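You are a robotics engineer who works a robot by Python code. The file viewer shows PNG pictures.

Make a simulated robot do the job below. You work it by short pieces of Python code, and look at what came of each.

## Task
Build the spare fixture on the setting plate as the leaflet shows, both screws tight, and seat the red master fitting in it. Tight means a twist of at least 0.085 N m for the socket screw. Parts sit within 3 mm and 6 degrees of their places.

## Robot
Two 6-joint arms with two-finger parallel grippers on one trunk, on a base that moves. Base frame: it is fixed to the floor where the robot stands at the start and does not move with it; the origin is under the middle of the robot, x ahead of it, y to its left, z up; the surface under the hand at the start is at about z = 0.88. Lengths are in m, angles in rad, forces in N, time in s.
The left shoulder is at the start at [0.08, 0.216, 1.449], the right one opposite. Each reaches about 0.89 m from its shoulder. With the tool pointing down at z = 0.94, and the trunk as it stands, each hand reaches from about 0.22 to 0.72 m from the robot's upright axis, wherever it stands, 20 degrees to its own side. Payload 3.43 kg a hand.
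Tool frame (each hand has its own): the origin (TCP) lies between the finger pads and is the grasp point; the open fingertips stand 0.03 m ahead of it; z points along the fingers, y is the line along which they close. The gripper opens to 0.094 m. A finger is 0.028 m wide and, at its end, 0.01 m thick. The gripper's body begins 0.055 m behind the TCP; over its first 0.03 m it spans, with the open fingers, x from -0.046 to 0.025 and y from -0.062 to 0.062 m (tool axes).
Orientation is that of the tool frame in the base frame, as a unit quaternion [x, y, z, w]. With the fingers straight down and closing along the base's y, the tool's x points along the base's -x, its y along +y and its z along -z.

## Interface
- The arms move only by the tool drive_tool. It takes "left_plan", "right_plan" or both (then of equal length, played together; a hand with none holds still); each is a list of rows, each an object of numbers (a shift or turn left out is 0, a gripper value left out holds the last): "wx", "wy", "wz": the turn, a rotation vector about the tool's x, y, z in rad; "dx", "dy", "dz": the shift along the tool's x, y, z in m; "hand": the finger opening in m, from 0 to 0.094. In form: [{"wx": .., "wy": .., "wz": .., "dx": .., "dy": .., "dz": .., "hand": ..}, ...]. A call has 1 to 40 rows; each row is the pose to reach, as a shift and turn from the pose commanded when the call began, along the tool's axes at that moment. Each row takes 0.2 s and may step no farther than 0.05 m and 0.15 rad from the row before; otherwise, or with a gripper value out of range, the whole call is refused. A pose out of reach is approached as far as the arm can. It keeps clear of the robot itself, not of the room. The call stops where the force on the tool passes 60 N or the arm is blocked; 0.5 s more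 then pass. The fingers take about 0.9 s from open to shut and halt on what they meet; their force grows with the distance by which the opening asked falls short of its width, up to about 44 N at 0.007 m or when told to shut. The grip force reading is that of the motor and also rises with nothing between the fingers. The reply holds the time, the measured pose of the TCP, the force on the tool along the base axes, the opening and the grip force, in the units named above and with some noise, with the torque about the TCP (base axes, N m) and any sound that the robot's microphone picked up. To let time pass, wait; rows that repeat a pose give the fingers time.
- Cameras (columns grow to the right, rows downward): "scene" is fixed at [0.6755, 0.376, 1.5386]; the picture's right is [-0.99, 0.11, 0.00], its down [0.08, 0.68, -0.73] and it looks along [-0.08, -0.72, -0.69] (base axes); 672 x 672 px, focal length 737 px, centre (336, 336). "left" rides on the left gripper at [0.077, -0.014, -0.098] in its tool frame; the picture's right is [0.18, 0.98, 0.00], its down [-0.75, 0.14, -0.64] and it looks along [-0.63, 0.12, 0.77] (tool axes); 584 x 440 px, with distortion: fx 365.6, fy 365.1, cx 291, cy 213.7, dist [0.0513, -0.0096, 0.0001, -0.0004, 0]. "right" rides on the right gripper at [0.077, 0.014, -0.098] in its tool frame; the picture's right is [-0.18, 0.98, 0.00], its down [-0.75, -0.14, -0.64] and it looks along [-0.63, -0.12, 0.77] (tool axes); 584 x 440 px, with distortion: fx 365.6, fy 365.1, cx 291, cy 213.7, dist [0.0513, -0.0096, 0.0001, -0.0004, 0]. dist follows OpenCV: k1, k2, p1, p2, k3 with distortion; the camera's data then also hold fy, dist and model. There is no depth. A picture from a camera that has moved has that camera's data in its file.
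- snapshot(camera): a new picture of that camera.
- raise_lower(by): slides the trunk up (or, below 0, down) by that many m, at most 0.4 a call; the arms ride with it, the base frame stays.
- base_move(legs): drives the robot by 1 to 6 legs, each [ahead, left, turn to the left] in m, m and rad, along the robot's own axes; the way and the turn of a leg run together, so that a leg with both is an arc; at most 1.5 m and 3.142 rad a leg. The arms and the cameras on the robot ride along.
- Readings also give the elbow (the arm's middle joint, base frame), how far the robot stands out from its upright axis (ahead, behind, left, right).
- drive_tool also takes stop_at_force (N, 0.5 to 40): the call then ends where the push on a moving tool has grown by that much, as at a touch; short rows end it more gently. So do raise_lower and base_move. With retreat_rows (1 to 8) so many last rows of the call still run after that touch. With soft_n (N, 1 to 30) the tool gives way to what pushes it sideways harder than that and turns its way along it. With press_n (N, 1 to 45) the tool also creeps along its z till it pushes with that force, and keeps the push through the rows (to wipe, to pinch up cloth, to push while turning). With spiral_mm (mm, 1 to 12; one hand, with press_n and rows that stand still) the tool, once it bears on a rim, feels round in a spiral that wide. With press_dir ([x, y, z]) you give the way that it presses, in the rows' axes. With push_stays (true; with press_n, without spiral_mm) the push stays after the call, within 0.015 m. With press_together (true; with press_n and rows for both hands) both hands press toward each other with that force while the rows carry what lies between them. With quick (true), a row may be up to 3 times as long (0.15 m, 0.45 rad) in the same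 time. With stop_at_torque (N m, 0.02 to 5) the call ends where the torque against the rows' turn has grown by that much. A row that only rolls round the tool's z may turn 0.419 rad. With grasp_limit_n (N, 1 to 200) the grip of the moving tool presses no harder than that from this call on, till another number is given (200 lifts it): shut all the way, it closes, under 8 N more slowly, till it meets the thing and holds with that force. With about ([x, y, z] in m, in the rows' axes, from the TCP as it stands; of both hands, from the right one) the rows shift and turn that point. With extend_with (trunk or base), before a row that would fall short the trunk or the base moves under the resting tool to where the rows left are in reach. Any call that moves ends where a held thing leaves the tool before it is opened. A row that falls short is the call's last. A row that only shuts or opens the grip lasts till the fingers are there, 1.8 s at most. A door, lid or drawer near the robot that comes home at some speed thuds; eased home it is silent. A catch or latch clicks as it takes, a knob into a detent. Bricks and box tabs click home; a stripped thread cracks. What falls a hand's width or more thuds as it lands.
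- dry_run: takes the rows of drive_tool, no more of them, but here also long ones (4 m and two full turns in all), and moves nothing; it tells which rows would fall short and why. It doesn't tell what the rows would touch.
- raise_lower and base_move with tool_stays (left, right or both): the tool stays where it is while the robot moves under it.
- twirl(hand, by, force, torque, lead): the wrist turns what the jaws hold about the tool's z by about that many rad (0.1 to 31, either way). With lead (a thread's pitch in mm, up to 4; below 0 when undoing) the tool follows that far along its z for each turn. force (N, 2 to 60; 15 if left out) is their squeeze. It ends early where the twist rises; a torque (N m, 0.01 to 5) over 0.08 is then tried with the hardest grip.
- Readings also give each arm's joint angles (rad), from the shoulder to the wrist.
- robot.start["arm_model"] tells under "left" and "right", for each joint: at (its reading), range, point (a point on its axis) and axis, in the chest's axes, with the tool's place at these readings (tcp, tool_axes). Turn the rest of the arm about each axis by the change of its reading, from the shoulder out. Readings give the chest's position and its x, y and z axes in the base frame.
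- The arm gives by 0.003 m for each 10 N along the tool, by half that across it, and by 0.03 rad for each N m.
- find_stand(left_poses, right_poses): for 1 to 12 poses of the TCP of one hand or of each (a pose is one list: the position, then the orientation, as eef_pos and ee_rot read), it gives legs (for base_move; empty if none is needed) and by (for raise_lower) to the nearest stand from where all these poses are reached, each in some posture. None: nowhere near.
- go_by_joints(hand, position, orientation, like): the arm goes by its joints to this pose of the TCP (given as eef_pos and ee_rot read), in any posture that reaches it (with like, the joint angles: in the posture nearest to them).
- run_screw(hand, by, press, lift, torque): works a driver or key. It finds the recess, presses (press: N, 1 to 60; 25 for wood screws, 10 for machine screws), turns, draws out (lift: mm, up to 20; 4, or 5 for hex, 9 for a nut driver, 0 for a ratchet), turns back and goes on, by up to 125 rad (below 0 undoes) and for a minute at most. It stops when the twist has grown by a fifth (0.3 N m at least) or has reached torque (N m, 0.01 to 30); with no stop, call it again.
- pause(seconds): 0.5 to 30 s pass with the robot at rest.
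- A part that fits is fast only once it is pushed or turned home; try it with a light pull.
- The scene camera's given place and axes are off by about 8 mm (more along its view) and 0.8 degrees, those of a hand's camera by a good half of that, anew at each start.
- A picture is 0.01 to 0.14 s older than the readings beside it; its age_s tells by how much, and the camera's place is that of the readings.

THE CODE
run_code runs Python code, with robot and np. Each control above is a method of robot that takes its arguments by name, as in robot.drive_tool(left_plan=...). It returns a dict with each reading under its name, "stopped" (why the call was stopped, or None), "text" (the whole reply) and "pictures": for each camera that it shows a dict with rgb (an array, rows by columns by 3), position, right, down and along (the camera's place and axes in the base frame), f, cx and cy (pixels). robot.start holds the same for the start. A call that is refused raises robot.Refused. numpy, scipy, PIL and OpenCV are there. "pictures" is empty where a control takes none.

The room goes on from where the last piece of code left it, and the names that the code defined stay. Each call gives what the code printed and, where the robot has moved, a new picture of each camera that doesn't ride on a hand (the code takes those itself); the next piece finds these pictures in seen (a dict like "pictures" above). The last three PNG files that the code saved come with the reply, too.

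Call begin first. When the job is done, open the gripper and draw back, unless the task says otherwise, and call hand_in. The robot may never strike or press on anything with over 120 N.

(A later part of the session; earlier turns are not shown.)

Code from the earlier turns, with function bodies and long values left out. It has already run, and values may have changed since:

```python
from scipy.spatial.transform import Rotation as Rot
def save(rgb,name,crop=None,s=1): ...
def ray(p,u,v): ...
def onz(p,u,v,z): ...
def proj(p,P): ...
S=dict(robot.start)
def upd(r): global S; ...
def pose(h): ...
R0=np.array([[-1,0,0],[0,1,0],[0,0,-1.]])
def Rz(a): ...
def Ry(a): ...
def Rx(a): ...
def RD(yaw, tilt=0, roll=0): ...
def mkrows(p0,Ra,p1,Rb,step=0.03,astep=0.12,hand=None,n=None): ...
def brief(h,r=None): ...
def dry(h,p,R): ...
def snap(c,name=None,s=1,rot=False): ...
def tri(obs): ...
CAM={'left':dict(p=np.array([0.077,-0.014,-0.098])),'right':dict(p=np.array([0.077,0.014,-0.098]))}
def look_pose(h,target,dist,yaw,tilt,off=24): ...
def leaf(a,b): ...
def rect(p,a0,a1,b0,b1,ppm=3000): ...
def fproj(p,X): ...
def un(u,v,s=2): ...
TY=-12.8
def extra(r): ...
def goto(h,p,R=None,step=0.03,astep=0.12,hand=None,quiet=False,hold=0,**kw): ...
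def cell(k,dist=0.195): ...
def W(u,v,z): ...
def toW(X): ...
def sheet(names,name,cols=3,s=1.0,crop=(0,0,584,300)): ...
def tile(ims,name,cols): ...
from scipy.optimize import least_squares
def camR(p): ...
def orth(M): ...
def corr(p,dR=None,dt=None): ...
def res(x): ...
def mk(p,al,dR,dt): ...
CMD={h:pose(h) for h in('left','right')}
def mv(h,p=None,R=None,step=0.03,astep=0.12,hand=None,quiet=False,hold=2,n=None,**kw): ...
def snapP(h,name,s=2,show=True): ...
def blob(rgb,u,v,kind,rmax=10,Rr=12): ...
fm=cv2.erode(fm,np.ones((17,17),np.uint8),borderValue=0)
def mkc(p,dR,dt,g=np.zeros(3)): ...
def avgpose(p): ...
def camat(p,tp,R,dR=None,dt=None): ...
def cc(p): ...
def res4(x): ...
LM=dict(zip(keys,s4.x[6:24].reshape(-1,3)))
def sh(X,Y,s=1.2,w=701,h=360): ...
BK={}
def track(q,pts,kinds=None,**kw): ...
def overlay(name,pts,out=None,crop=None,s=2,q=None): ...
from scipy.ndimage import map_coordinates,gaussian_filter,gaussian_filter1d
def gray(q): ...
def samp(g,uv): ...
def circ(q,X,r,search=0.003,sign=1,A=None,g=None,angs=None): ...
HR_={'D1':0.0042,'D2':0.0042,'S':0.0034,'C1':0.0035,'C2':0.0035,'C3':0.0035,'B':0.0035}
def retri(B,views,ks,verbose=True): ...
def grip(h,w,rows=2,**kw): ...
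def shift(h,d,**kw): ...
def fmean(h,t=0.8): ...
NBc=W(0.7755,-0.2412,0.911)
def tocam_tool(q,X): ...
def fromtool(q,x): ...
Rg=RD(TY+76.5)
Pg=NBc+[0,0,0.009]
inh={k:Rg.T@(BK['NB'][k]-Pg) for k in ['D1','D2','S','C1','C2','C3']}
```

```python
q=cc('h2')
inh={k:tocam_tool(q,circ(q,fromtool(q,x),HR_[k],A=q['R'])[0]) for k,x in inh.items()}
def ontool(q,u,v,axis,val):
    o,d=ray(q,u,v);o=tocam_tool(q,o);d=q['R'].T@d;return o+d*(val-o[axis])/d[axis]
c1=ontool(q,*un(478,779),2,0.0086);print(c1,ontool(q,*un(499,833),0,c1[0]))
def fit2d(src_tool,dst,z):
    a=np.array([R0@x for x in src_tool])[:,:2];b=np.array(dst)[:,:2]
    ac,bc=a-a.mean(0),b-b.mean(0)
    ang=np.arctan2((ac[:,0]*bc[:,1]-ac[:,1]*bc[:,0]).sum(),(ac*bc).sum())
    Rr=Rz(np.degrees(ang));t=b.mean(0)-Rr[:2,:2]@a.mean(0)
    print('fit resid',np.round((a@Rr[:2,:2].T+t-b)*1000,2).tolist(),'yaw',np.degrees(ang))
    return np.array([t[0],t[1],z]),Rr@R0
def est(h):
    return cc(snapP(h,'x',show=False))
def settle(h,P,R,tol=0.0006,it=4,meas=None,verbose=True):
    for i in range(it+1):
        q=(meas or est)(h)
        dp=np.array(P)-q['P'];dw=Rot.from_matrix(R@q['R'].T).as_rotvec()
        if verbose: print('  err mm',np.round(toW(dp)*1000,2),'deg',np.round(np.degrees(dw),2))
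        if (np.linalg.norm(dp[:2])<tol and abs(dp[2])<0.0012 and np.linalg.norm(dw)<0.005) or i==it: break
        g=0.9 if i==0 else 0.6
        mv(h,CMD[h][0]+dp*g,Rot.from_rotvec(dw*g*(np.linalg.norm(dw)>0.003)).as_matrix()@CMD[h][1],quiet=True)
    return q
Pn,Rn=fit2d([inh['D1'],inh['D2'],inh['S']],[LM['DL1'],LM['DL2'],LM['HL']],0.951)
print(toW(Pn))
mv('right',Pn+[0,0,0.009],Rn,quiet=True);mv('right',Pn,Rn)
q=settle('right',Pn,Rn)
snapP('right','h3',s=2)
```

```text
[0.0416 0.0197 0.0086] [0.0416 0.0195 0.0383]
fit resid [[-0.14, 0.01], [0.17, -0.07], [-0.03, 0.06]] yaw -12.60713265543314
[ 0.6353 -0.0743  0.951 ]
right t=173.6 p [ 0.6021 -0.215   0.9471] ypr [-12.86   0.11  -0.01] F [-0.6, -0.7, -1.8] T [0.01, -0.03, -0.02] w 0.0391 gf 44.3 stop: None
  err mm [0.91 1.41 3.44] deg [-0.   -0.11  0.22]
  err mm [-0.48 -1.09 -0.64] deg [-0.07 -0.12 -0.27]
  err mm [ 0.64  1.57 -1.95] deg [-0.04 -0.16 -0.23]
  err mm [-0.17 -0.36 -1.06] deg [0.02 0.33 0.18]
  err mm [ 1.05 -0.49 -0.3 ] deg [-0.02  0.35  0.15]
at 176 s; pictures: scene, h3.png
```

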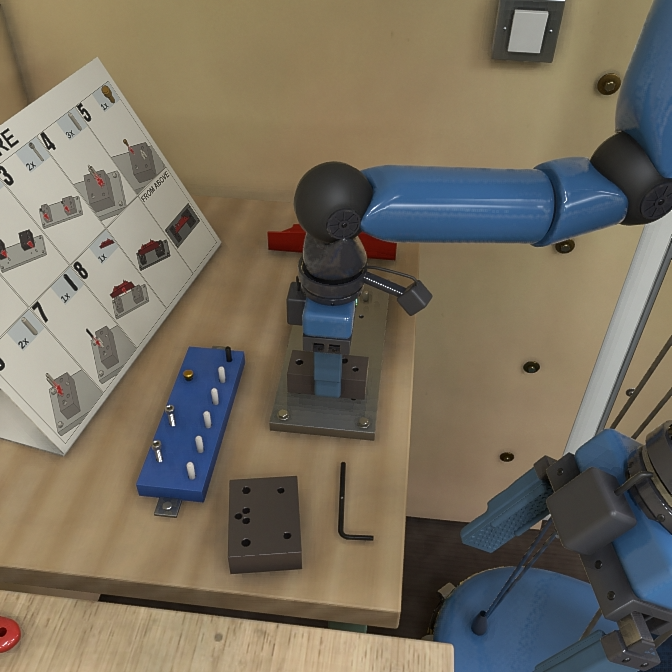

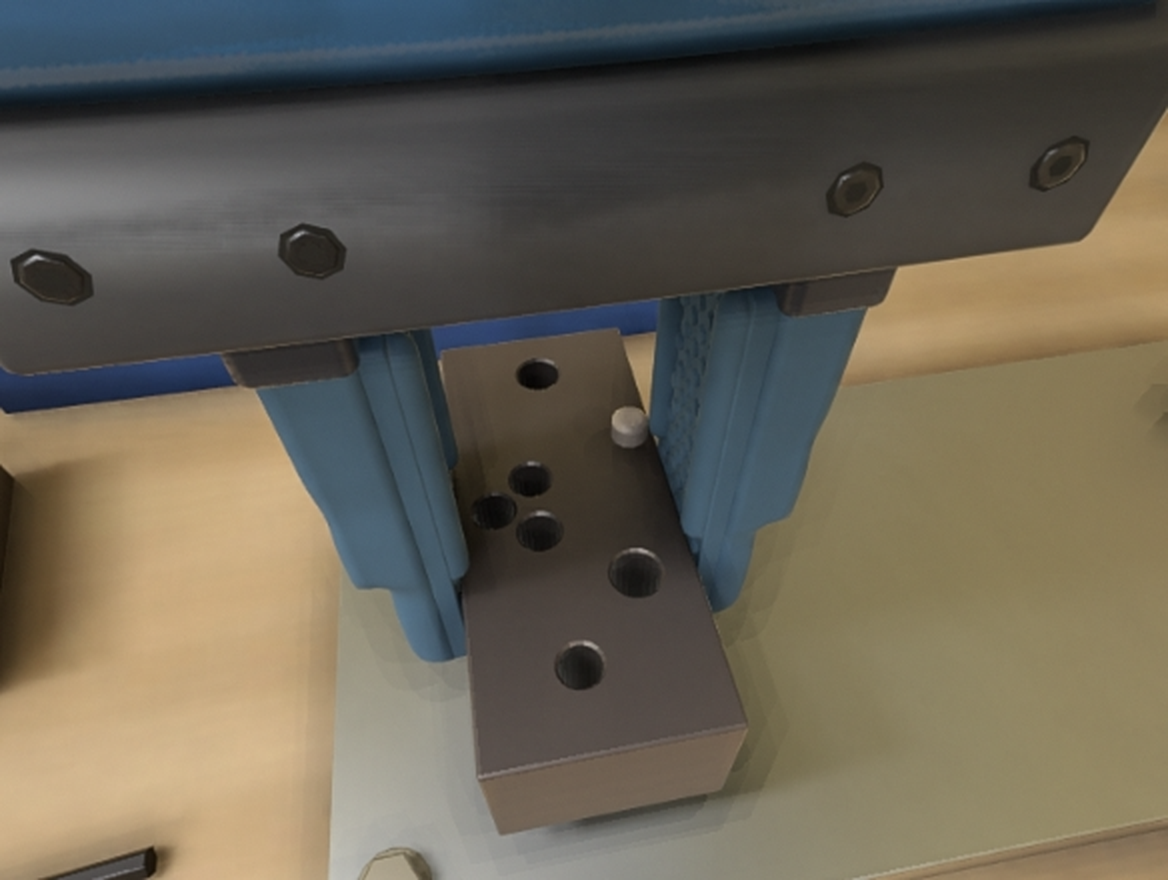

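```python
shift('right',W(0.0004,-0.0002,0),quiet=True)
r=shift('right',[0,0,-0.022],step=0.001,stop_at_force=8,hold=0)
print(fmean('right'),S['right_wrist_torque']);q=est('right');print(toW(q['P']))
```

```text
right t=182.4 p [ 0.6028 -0.212   0.9328] ypr [-12.74  -0.11   0.01] F [-2.0, 0.0, 0.4] T [0.02, 0.01, -0.08] w 0.0391 gf 44.0 stop: stopped in row 23 (right hand): the force on the tool changed by as much as was asked; the commanded pose now lies on the row's line, as far along as the tool got
   >> stopped in row 23 (right hand): the force on the tool changed by as much as was asked; the commanded pose now lies on the row's line, as far along as the tool got
[-3.18  0.46  0.34] [-0.02, 0.02, 0.0]
[ 0.6352 -0.0741  0.9334]
at 183 s; pictures: scene
```

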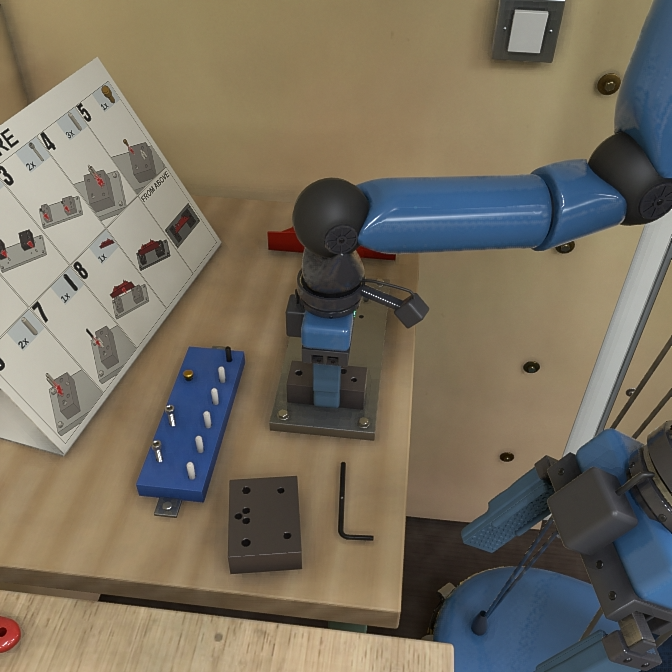

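```python
def press(h,n,rows=8,**kw):
    r=upd(robot.drive_tool(**{h+'_plan':[{'dz':0.0}]*rows},press_n=n,**kw));CMD[h]=pose(h);brief(h);extra(r);return r
r=press('right',15)
print(toW(est('right')['P']))
grip('right',0.06)
shift('right',[0,0,0.045],step=0.01)
snapP('right','nb1',s=2)
```

```text
right t=185.0 p [ 0.6029 -0.2117  0.9328] ypr [-12.74  -0.23   0.03] F [-6.4, -1.6, 14.5] T [-0.18, -0.49, 0.03] w 0.0391 gf 44.1 stop: None
[ 0.6352 -0.0738  0.9334]
right t=186.8 p [ 0.6031 -0.2118  0.9333] ypr [-12.74  -0.11   0.01] F [-0.7, 0.0, -0.5] T [0.01, 0.03, -0.01] w 0.0601 gf 0.2 stop: None
right t=188.3 p [ 0.6042 -0.2126  0.9714] ypr [-12.74  -0.11   0.01] F [-0.7, -0.3, 0.5] T [0.01, 0.0, -0.01] w 0.0601 gf 0.1 stop: None
at 188 s; pictures: scene, nb1.png
```

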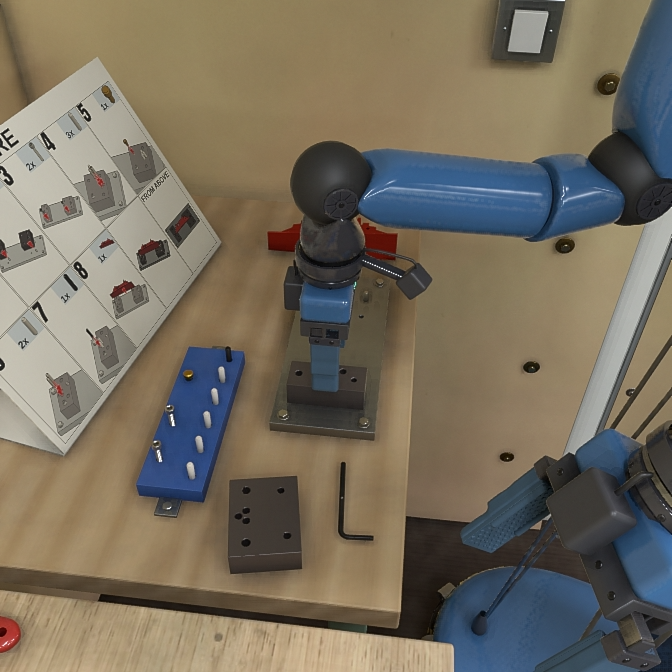

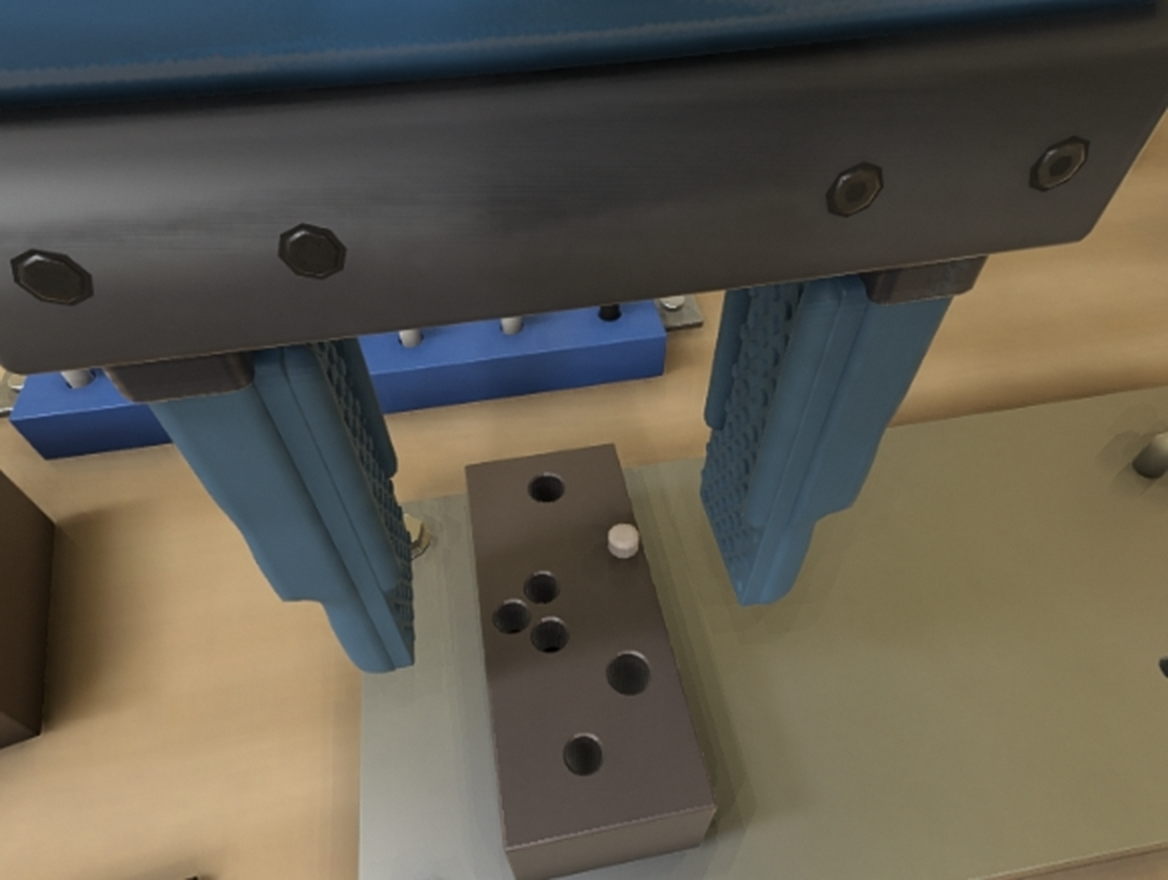

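```python
def mv(h,p=None,R=None,step=0.03,astep=0.12,hand=None,quiet=False,hold=2,n=None,**kw):
    p0,Ra=CMD[h]
    if R is None: R=Ra
    if p is None: p=p0
    p=np.array(p,float)
    rows=mkrows(p0,Ra,p,R,step,astep,hand,n)
    if len(rows)>40-hold: rows=mkrows(p0,Ra,p,R,hand=hand,n=40-hold)
    rows+= [dict(rows[-1]) for _ in range(hold)]
    r=upd(robot.drive_tool(**{h+'_plan':rows},**kw))
    bad=r['stopped'] or 'out of reach' in r['text'] or 'press_n' in kw or 'soft_n' in kw
    mp,mR=pose(h)
    if bad: CMD[h]=(mp,mR)
    elif np.linalg.norm(S[h+'_contact_force'])<3.5 and (np.linalg.norm(mp-p)>0.0032 or Rot.from_matrix(mR@R.T).magnitude()>0.015):
        CMD[h]=(mp,mR);print('   (resync)',np.round((mp-p)*1000,1))
    else: CMD[h]=(p,R)
    if not quiet or bad: brief(h)
    extra(r)
    return r
CMD['right']=pose('right')
WBc=W(0.6776,0.109,0.911)
mv('right',W(0.65,-0.03,0.995),RD(TY+30),hand=0.085,quiet=True)
mv('right',WBc+[0,0,0.06],RD(TY+101.1),hold=3)
q=settle('right',WBc+[0,0,0.06],RD(TY+101.1),tol=0.001,it=2)
snapP('right','g2',show=False);overlay('g2',[BK['WB'][k] for k in BK['WB'] if k not in('k1','k4')]+[WBc],crop=(40,0,540,300),s=2)
q=cc('g2')
for k in ['D1','D2','S','B']: print(k,toW(circ(q,BK['WB'][k],HR_[k])[0]-BK['WB'][k])*1000)
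```

```text
(resync) [0.5 0.3 3.9]
right t=192.7 p [ 0.6826 -0.0438  0.9689] ypr [88.54 -0.24  0.41] F [1.4, 0.1, -0.6] T [-0.02, -0.01, 0.04] w 0.0852 gf 0.0 stop: None
  err mm [1.56 0.16 2.48] deg [-0.23 -0.39 -0.22]
   (resync) [-2.5  1.  -2.8]
  err mm [ 0.96 -0.9   0.2 ] deg [ 0.14 -0.09  0.18]
  err mm [-0.86  1.26  1.77] deg [ 0.14 -0.11  0.2 ]
D1 [ 0.8798 -0.6661  0.    ]
D2 [ 0.9437 -0.8144  0.    ]
S [ 1.4551 -0.7222  0.    ]
B [ 1.2511 -0.8035  0.    ]
at 194 s; pictures: scene, g2.png
```

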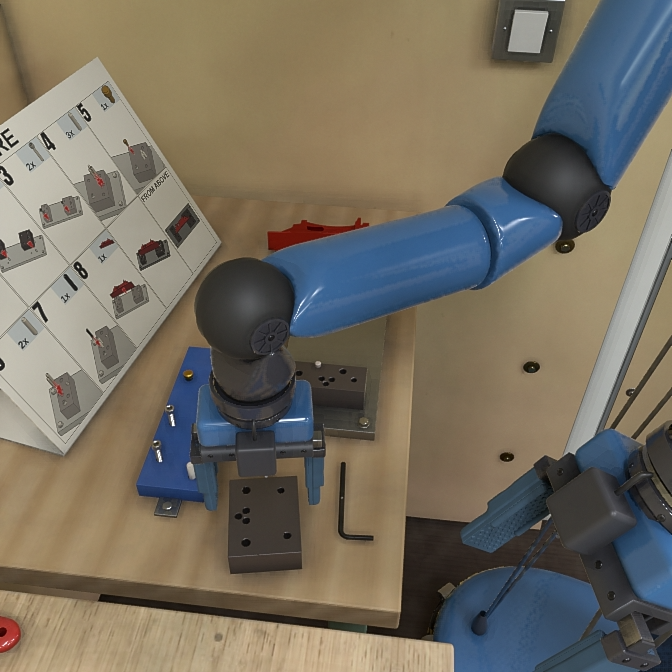

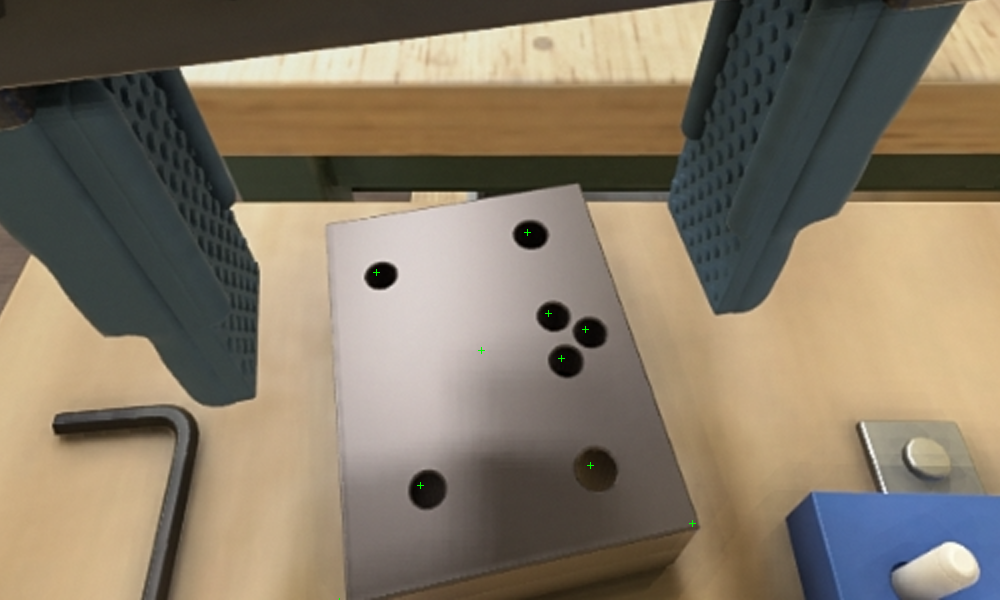

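```python
def estp(h):
    if 'Rg' in CAM[h]:
        q=est(h);return q['P'],q['R']
    return pose(h)
def sync(h,g=1.0):
    mp,mR=estp(h);p,R=CMD[h]
    w=Rot.from_matrix(mR@R.T).as_rotvec()
    gp=max(g,0.85) if np.linalg.norm(mp-p)>0.003 else g
    gw=max(g,0.85) if np.linalg.norm(w)>0.012 else g
    CMD[h]=(p+gp*(mp-p),Rot.from_rotvec(gw*w).as_matrix()@R)
def mv(h,p=None,R=None,step=0.03,astep=0.12,hand=None,quiet=False,hold=2,n=None,g=0.3,**kw):
    p0,Ra=CMD[h]
    if R is None: R=TGT[h][1]
    if p is None: p=TGT[h][0]
    p=np.array(p,float)
    rows=mkrows(p0,Ra,p,R,step,astep,hand,n)
    if len(rows)>40-hold: rows=mkrows(p0,Ra,p,R,hand=hand,n=40-hold)
    rows+= [dict(rows[-1]) for _ in range(hold)]
    r=upd(robot.drive_tool(**{h+'_plan':rows},**kw))
    bad=r['stopped'] or 'out of reach' in r['text'] or 'press_n' in kw or 'soft_n' in kw
    CMD[h]=(p,R);TGT[h]=(p,R)
    if bad:
        sync(h,1.0);TGT[h]=CMD[h]
    elif np.linalg.norm(S[h+'_contact_force'])<3.5 and g>0: sync(h,g)
    if not quiet or bad: brief(h)
    extra(r)
    return r
TGT=dict(CMD)
def shift(h,d,**kw): return mv(h,TGT[h][0]+np.array(d,float),**kw)
def press(h,n,rows=8,**kw):
    r=upd(robot.drive_tool(**{h+'_plan':[{'dz':0.0}]*rows},press_n=n,**kw));sync(h,1);TGT[h]=CMD[h];brief(h);extra(r);return r
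def settle(h,P,R,tol=0.0006,it=4,verbose=True):
    for i in range(it+1):
        mp,mR=estp(h)
        dp=np.array(P)-mp;dw=Rot.from_matrix(R@mR.T).as_rotvec()
        if verbose: print('  err mm',np.round(toW(dp)*1000,2),'deg',np.round(np.degrees(dw),2))
        if (np.linalg.norm(dp[:2])<tol and abs(dp[2])<0.0015 and np.linalg.norm(dw)<0.007) or i==it: break
        sync(h,0.4);mv(h,P,R,quiet=True,g=0.2)
sync('right',0.5)
WBc=W(0.6785,0.1085,0.911)
mv('right',WBc+[0,0,0.010],RD(TY+101.1),stop_at_force=8,step=0.005)
grip('right',0.0)
Pg,Rg=estp('right')
shift('right',[0,0,0.07],step=0.008)
print(fmean('right'))
mv('right',W(0.66,-0.02,0.99),RD(TY+60),quiet=True,step=0.02)
mv('right',W(0.64,-0.175,0.98),RD(TY),step=0.02)
snapP('right','h4',s=2)
inh={k:Rg.T@(BK['WB'][k]+W(0.001,-0.0007,0)-Pg) for k in ['D1','D2','S','B','C1','C2','C3']}
q=cc('h4')
for k,x in list(inh.items()):
    X,r,e=circ(q,fromtool(q,x),HR_[k],A=q['R']);inh[k]=tocam_tool(q,X);print(k,x*1000,inh[k]*1000,round(r*1000,2),round(e,2))
```

```text
right t=196.7 p [ 0.6862 -0.0444  0.9227] ypr [88.46 -0.16 -0.16] F [0.4, -0.2, -0.1] T [-0.03, 0.03, -0.01] w 0.0852 gf 0.0 stop: None
right t=197.9 p [ 0.6861 -0.0443  0.9225] ypr [88.46 -0.16 -0.16] F [-0.5, -1.0, -0.3] T [0.09, 0.06, 0.0] w 0.0691 gf 43.9 stop: None
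right t=200.2 p [ 0.6866 -0.0444  0.9921] ypr [88.46 -0.16 -0.16] F [-0.1, 0.2, -2.8] T [0.01, -0.02, -0.03] w 0.0691 gf 43.9 stop: None
[ 0.02  0.05 -2.61]
right t=205.3 p [ 0.5868 -0.3135  0.98  ] ypr [-12.97  -0.11   0.01] F [-0.5, 0.2, -2.3] T [-0.05, 0.0, 0.0] w 0.0691 gf 44.4 stop: None
D1 [-30.6139 -16.7423  12.6106] [-31.2772 -17.1341  12.6106] 4.32 0.17
D2 [ 29.4304 -16.582   11.5556] [ 29.1841 -16.9612  11.5556] 4.28 0.06
S [26.571  18.2415 11.2714] [26.4186 17.4449 11.2714] 3.48 0.07
B [-25.5114  22.7224  11.5902] [-25.7492  21.9507  11.5902] 3.64 0.19
C1 [ -6.1952 -16.4931  11.7186] [ -6.4907 -16.9553  11.7186] 3.73 0.13
C2 [  5.3686 -16.5347  11.6524] [  5.1812 -16.9527  11.6524] 3.68 0.08
C3 [ -0.456  -23.8827  11.7282] [ -0.7975 -24.2502  11.7282] 3.72 0.15
at 205 s; pictures: scene, h4.png
```

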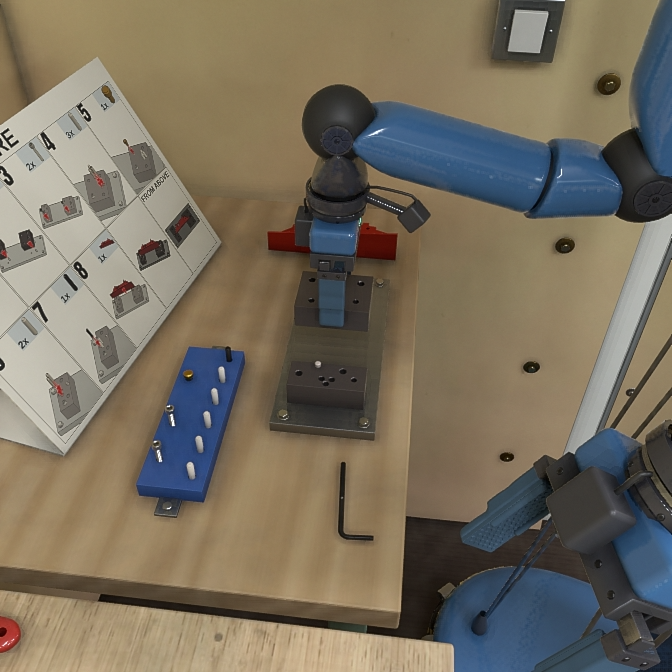

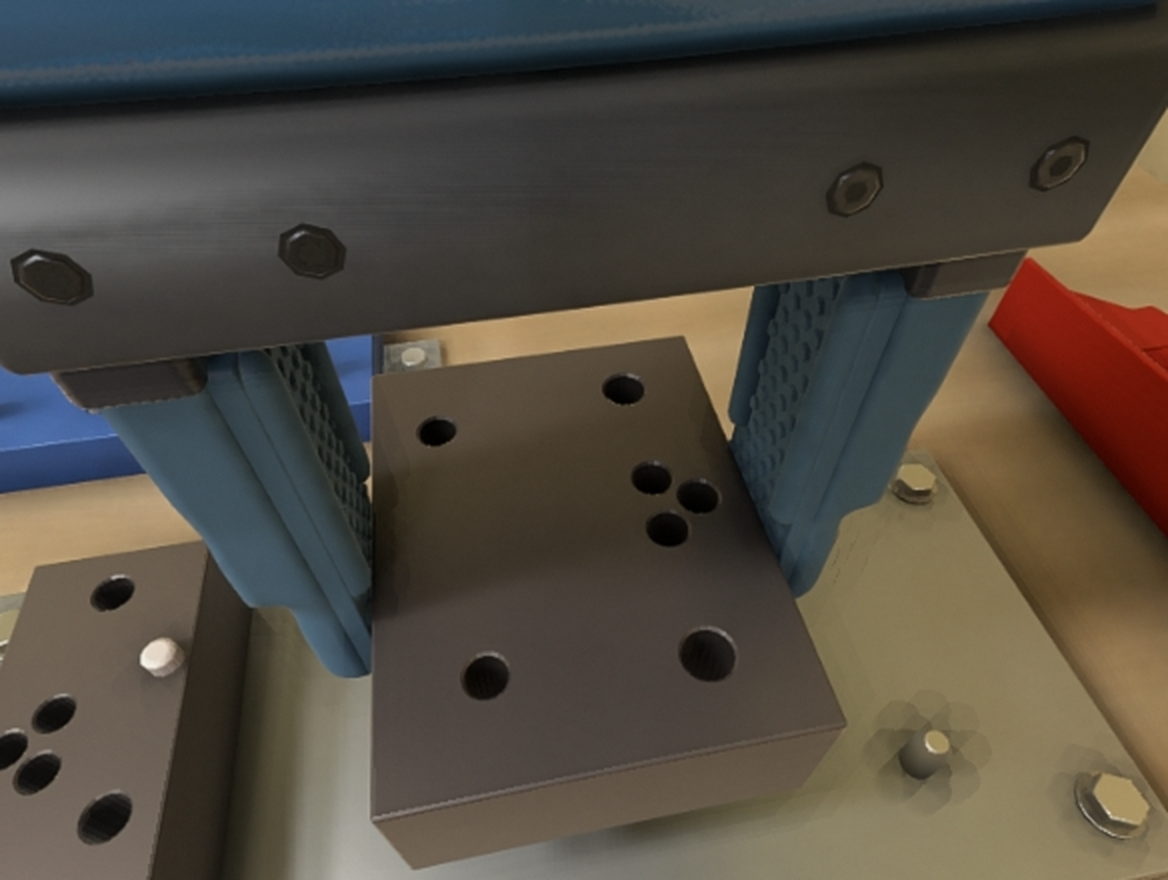

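```python
for k,x in list(inh.items()):
    x=x.copy();x[2]=0.0116
    X,r,e=circ(q,fromtool(q,x),HR_[k],A=q['R']);inh[k]=tocam_tool(q,X)
Pn,Rn=fit2d([inh['D1'],inh['D2'],inh['S']],[LM['DR1'],LM['DR2'],LM['HR']],0.955)
print(toW(Pn))
mv('right',Pn+[0,0,0.012],Rn,quiet=True);mv('right',Pn,Rn)
settle('right',Pn,Rn)
r=shift('right',[0,0,-0.023],step=0.001,stop_at_force=8,hold=0)
print(fmean('right'),S['right_wrist_torque']);q=est('right');print(toW(q['P']))
```

```text
fit resid [[-0.22, 0.11], [0.17, 0.07], [0.05, -0.18]] yaw -12.890241562009853
[ 0.6368 -0.2348  0.955 ]
right t=207.1 p [ 0.5686 -0.3707  0.9536] ypr [-12.86  -0.11   0.01] F [-0.5, 0.0, -3.1] T [0.02, -0.02, -0.01] w 0.0691 gf 43.7 stop: None
  err mm [-0.48  0.36  0.97] deg [-0.01  0.02 -0.07]
right t=212.2 p [ 0.5692 -0.3706  0.9364] ypr [-12.86  -0.13  -0.1 ] F [-0.9, -0.2, -2.9] T [0.0, -0.04, -0.02] w 0.0691 gf 43.9 stop: stopped in row 23 (right hand): the force on the tool changed by as much as was asked; the commanded pose now lies on the row's line, as far along as the tool got
   >> stopped in row 23 (right hand): the force on the tool changed by as much as was asked; the commanded pose now lies on the row's line, as far along as the tool got
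[-0.4   0.43 -2.  ] [-0.01, 0.0, -0.01]
[ 0.6372 -0.2353  0.9365]
at 213 s; pictures: scene
```

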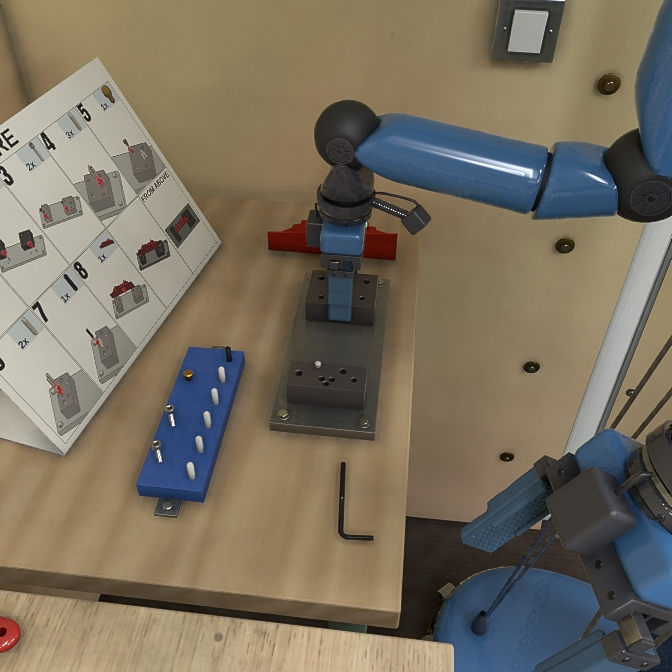

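```python
r=press('right',15)
print(toW(est('right')['P']))
grip('right',0.09)
shift('right',[0,0,0.05],step=0.01)
views=dict(f0=(0.635,-0.235,0.99,0),f1=(0.64,-0.22,0.99,70),f2=(0.64,-0.23,0.99,-70),f3=(0.62,-0.155,1.01,0),f4=(0.64,-0.09,0.99,-70),f5=(0.635,-0.075,0.99,0),f6=(0.64,-0.08,0.99,70),f7=(0.64,-0.15,0.99,90))
for n,(u,v,z,yaw) in views.items():
    mv('right',W(u,v,z),RD(TY+yaw),hold=3,astep=0.14,quiet=True,hand=0.094);snapP('right',n,show=False)
def place_pattern(B,ks,dst,z):
    a=np.array([B[k][:2] for k in ks]);b=np.array(dst)[:,:2];ac,bc=a-a.mean(0),b-b.mean(0)
    ang=np.arctan2((ac[:,0]*bc[:,1]-ac[:,1]*bc[:,0]).sum(),(ac*bc).sum());Rr=Rz(np.degrees(ang))[:2,:2]
    return {k:np.append(Rr@(X[:2]-a.mean(0))+b.mean(0),z) for k,X in B.items()}
NB=place_pattern(BK['NB'],['D1','D2','S'],[LM['DL1'],LM['DL2'],LM['HL']],0.9245)
WB=place_pattern(BK['WB'],['D1','D2','S'],[LM['DR1'],LM['DR2'],LM['HR']],0.9245)
NB0,WB0=dict(NB),dict(WB)
def retri(B,views,ks,verbose=True):
    for k in ks:
        ob=[];rs=[]
        for n in views:
            q=cc(n);u,v=fproj(q,B[k])[0]
            if not(15<u<570 and 14<v<280) or not fm[int(v),int(u)]: continue
            X,r,e=circ(q,B[k],HR_[k]);ob.append((q,*fproj(q,X)[0]));rs.append(float(round(r*1000,2)))
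        if len(ob)<2: print(k,'few');continue
        X,e=tri(ob)
        if verbose: print(k,toW(X),'d',np.round(toW(X-B[k])*1000,2),np.round(e*1000,1),rs)
        B[k]=X
retri(NB,['f3','f4','f5','f6','f7'],['D1','D2','S','C1','C2','C3']);retri(WB,['f0','f1','f2','f3'],['D1','D2','S','B','C1','C2','C3'])
sheet(list(views)[:4],'sh1',2,1.2);sheet(list(views)[4:],'sh2',2,1.2)
```

```text
right t=215.0 p [ 0.5691 -0.3706  0.9362] ypr [-12.86  -0.48  -0.18] F [-3.2, 0.7, 12.4] T [-0.02, -0.69, 0.04] w 0.0691 gf 44.3 stop: None
[ 0.6371 -0.2353  0.9371]
right t=217.2 p [ 0.5701 -0.3713  0.9388] ypr [-12.86  -0.47  -0.06] F [-0.1, -0.7, 1.3] T [0.0, 0.0, -0.01] w 0.0901 gf 0.0 stop: None
right t=218.9 p [ 0.5689 -0.3696  0.9808] ypr [-12.97   0.23  -0.03] F [-0.6, -0.3, 0.2] T [-0.05, -0.01, 0.02] w 0.0901 gf 0.1 stop: None
D1 [ 0.6707 -0.074   0.9249] d [ 0.47 -0.19  0.36] [0.3 1.1 0.5 0.9] [4.37, 4.35, 4.33, 4.44]
D2 [ 0.6209 -0.0833  0.9249] d [ 0.39 -0.24  0.4 ] [0.2 0.  0.9 0.3 0.8] [4.41, 4.46, 4.42, 4.62, 4.61]
S [ 0.607  -0.0713  0.9248] d [ 0.39 -0.14  0.27] [0.3 0.1 0.9 0.3 0.9] [3.68, 3.64, 3.64, 3.85, 3.78]
C1 [ 0.6436 -0.0687  0.9248] d [ 0.44 -0.11  0.29] [0.2 1.  0.4 0.8] [3.73, 3.79, 3.93, 3.92]
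C2 [ 0.6321 -0.0687  0.9249] d [ 0.49 -0.16  0.35] [0.2 0.1 0.9 0.4 0.8] [3.78, 3.74, 3.76, 3.98, 3.95]
C3 [ 0.6379 -0.0613  0.9248] d [ 0.48 -0.08  0.35] [0.2 0.1 1.  0.4 0.9] [3.76, 3.74, 3.82, 3.96, 3.94]
D1 [ 0.6679 -0.2523  0.9243] d [ 0.36 -0.45 -0.15] [0.4 0.3 0.3] [4.3, 4.43, 4.33]
D2 [ 0.6081 -0.2524  0.9244] d [ 0.65 -0.64 -0.06] [0.2 0.2 0.3] [4.38, 4.37, 4.34]
S [ 0.6111 -0.2176  0.9246] d [ 0.84 -0.6   0.09] [0.4 0.2 0.3 0.3] [3.69, 3.91, 3.69, 3.5]
B [ 0.6633 -0.2132  0.9247] d [ 0.98 -0.76  0.21] [0.5 0.3 0.3 0.4] [3.74, 3.85, 3.74, 3.65]
C1 [ 0.6437 -0.2523  0.9244] d [ 0.59 -0.65 -0.08] [0.3 0.2 0.2] [3.76, 3.78, 3.81]
C2 [ 0.6322 -0.2522  0.9244] d [ 0.64 -0.53 -0.09] [0.2 0.2 0.1] [3.69, 3.83, 3.77]
C3 [ 0.6379 -0.2596  0.9244] d [ 0.56 -0.57 -0.06] [0.2 0.1 0.1] [3.73, 3.76, 3.78]
at 238 s; pictures: scene, sh1.png, sh2.png
```

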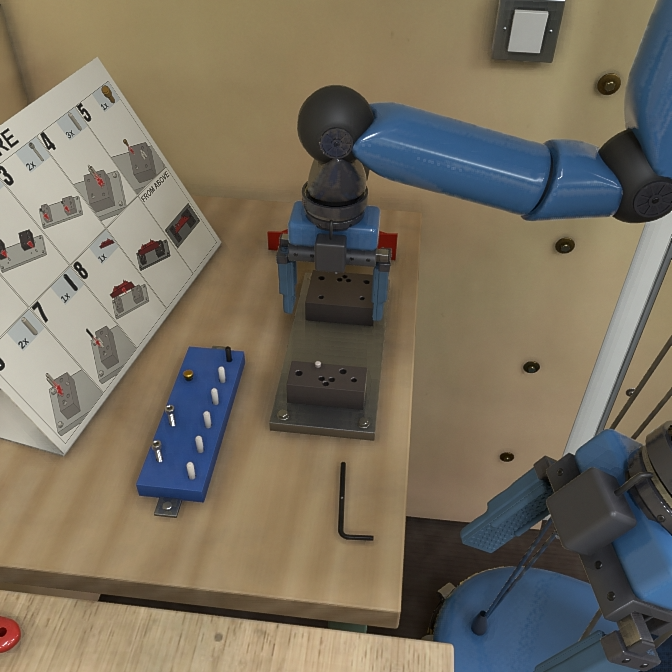

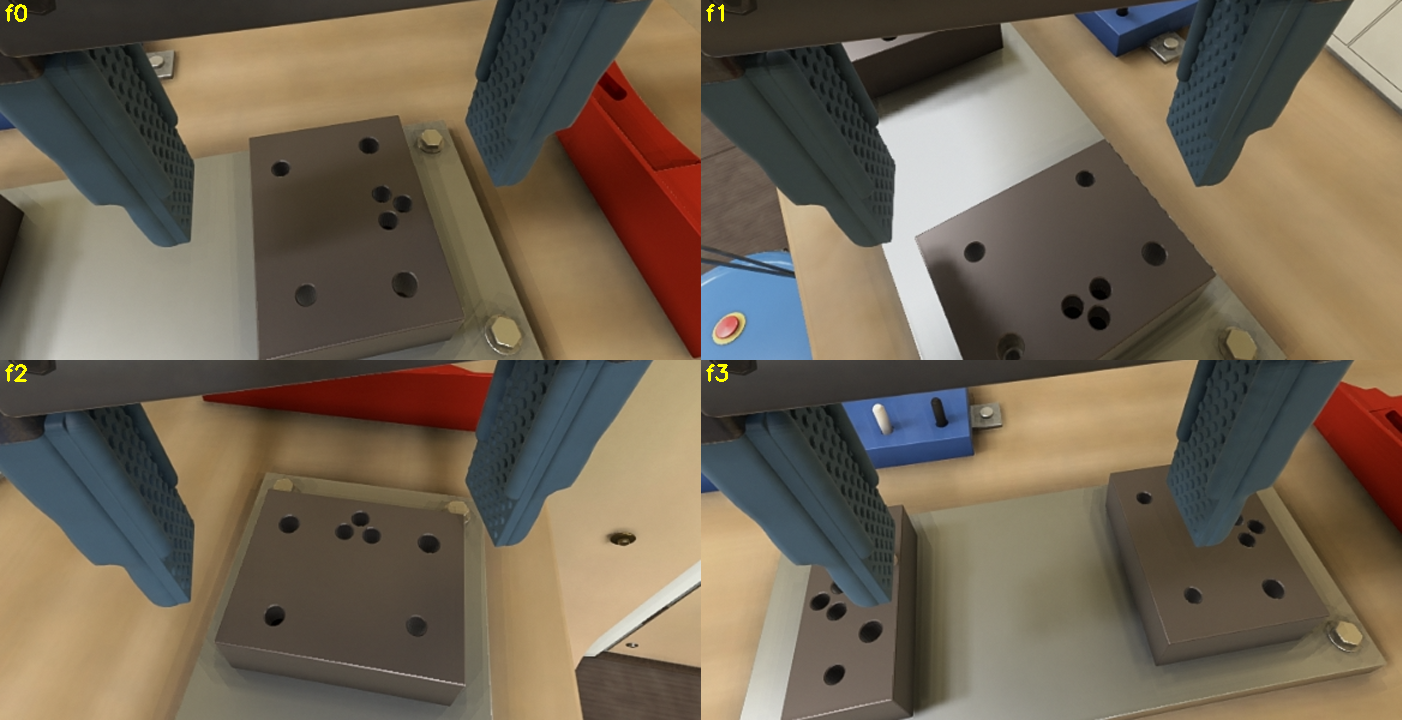

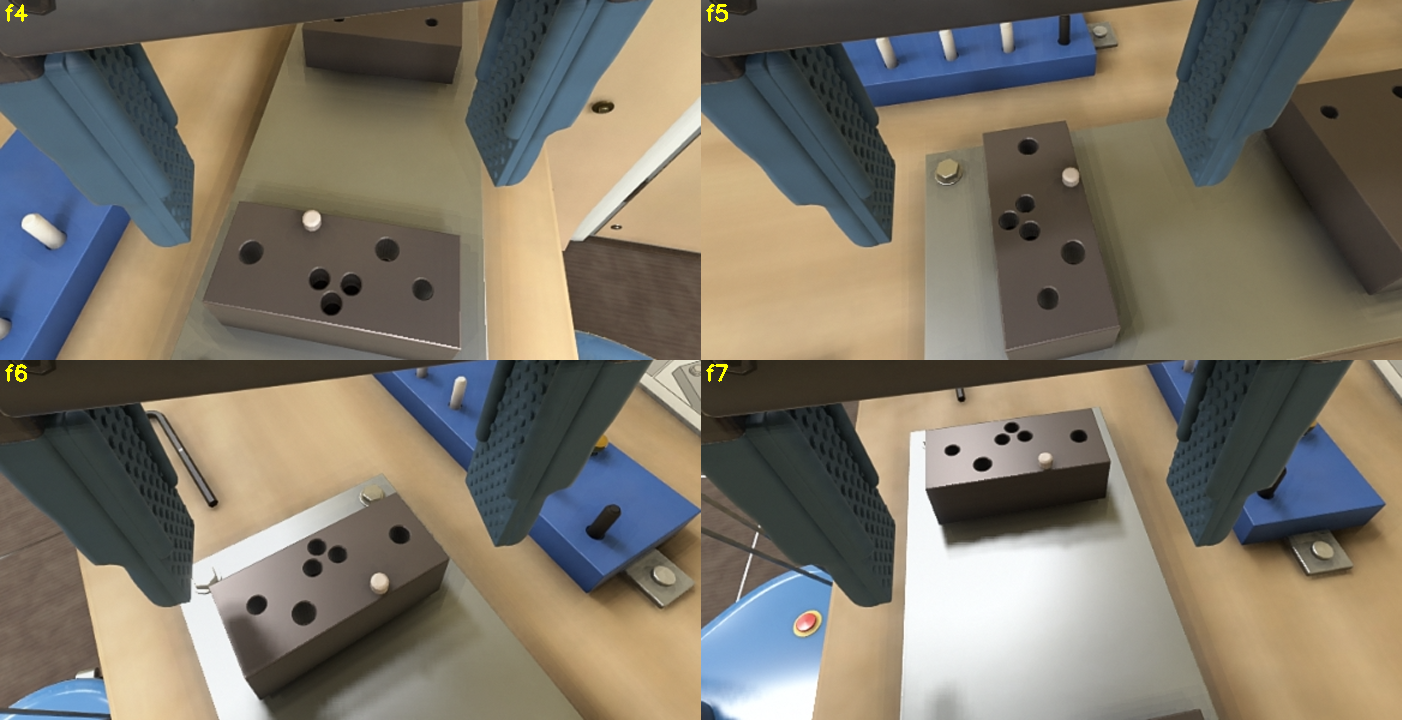

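```python
views=dict(k0=(0.80,0.04,0.98,0),k1=(0.80,0.04,0.98,70),k2=(0.80,0.02,0.98,-70),k3=(0.79,-0.07,0.975,0),k4=(0.79,-0.07,0.975,-60),k5=(0.79,-0.06,0.975,80))
mv('right',W(0.72,-0.02,1.0),RD(TY+30),quiet=True)
for n,(u,v,z,yaw) in views.items():
    mv('right',W(u,v,z),RD(TY+yaw),hold=3,astep=0.14,quiet=True,hand=0.094);snapP('right',n,show=False)
sheet(list(views)[:3],'sh1',1,2,crop=(0,0,584,240));sheet(list(views)[3:],'sh2',1,2,crop=(0,0,584,240))
```

```text
at 258 s; pictures: scene, sh1.png, sh2.png
```

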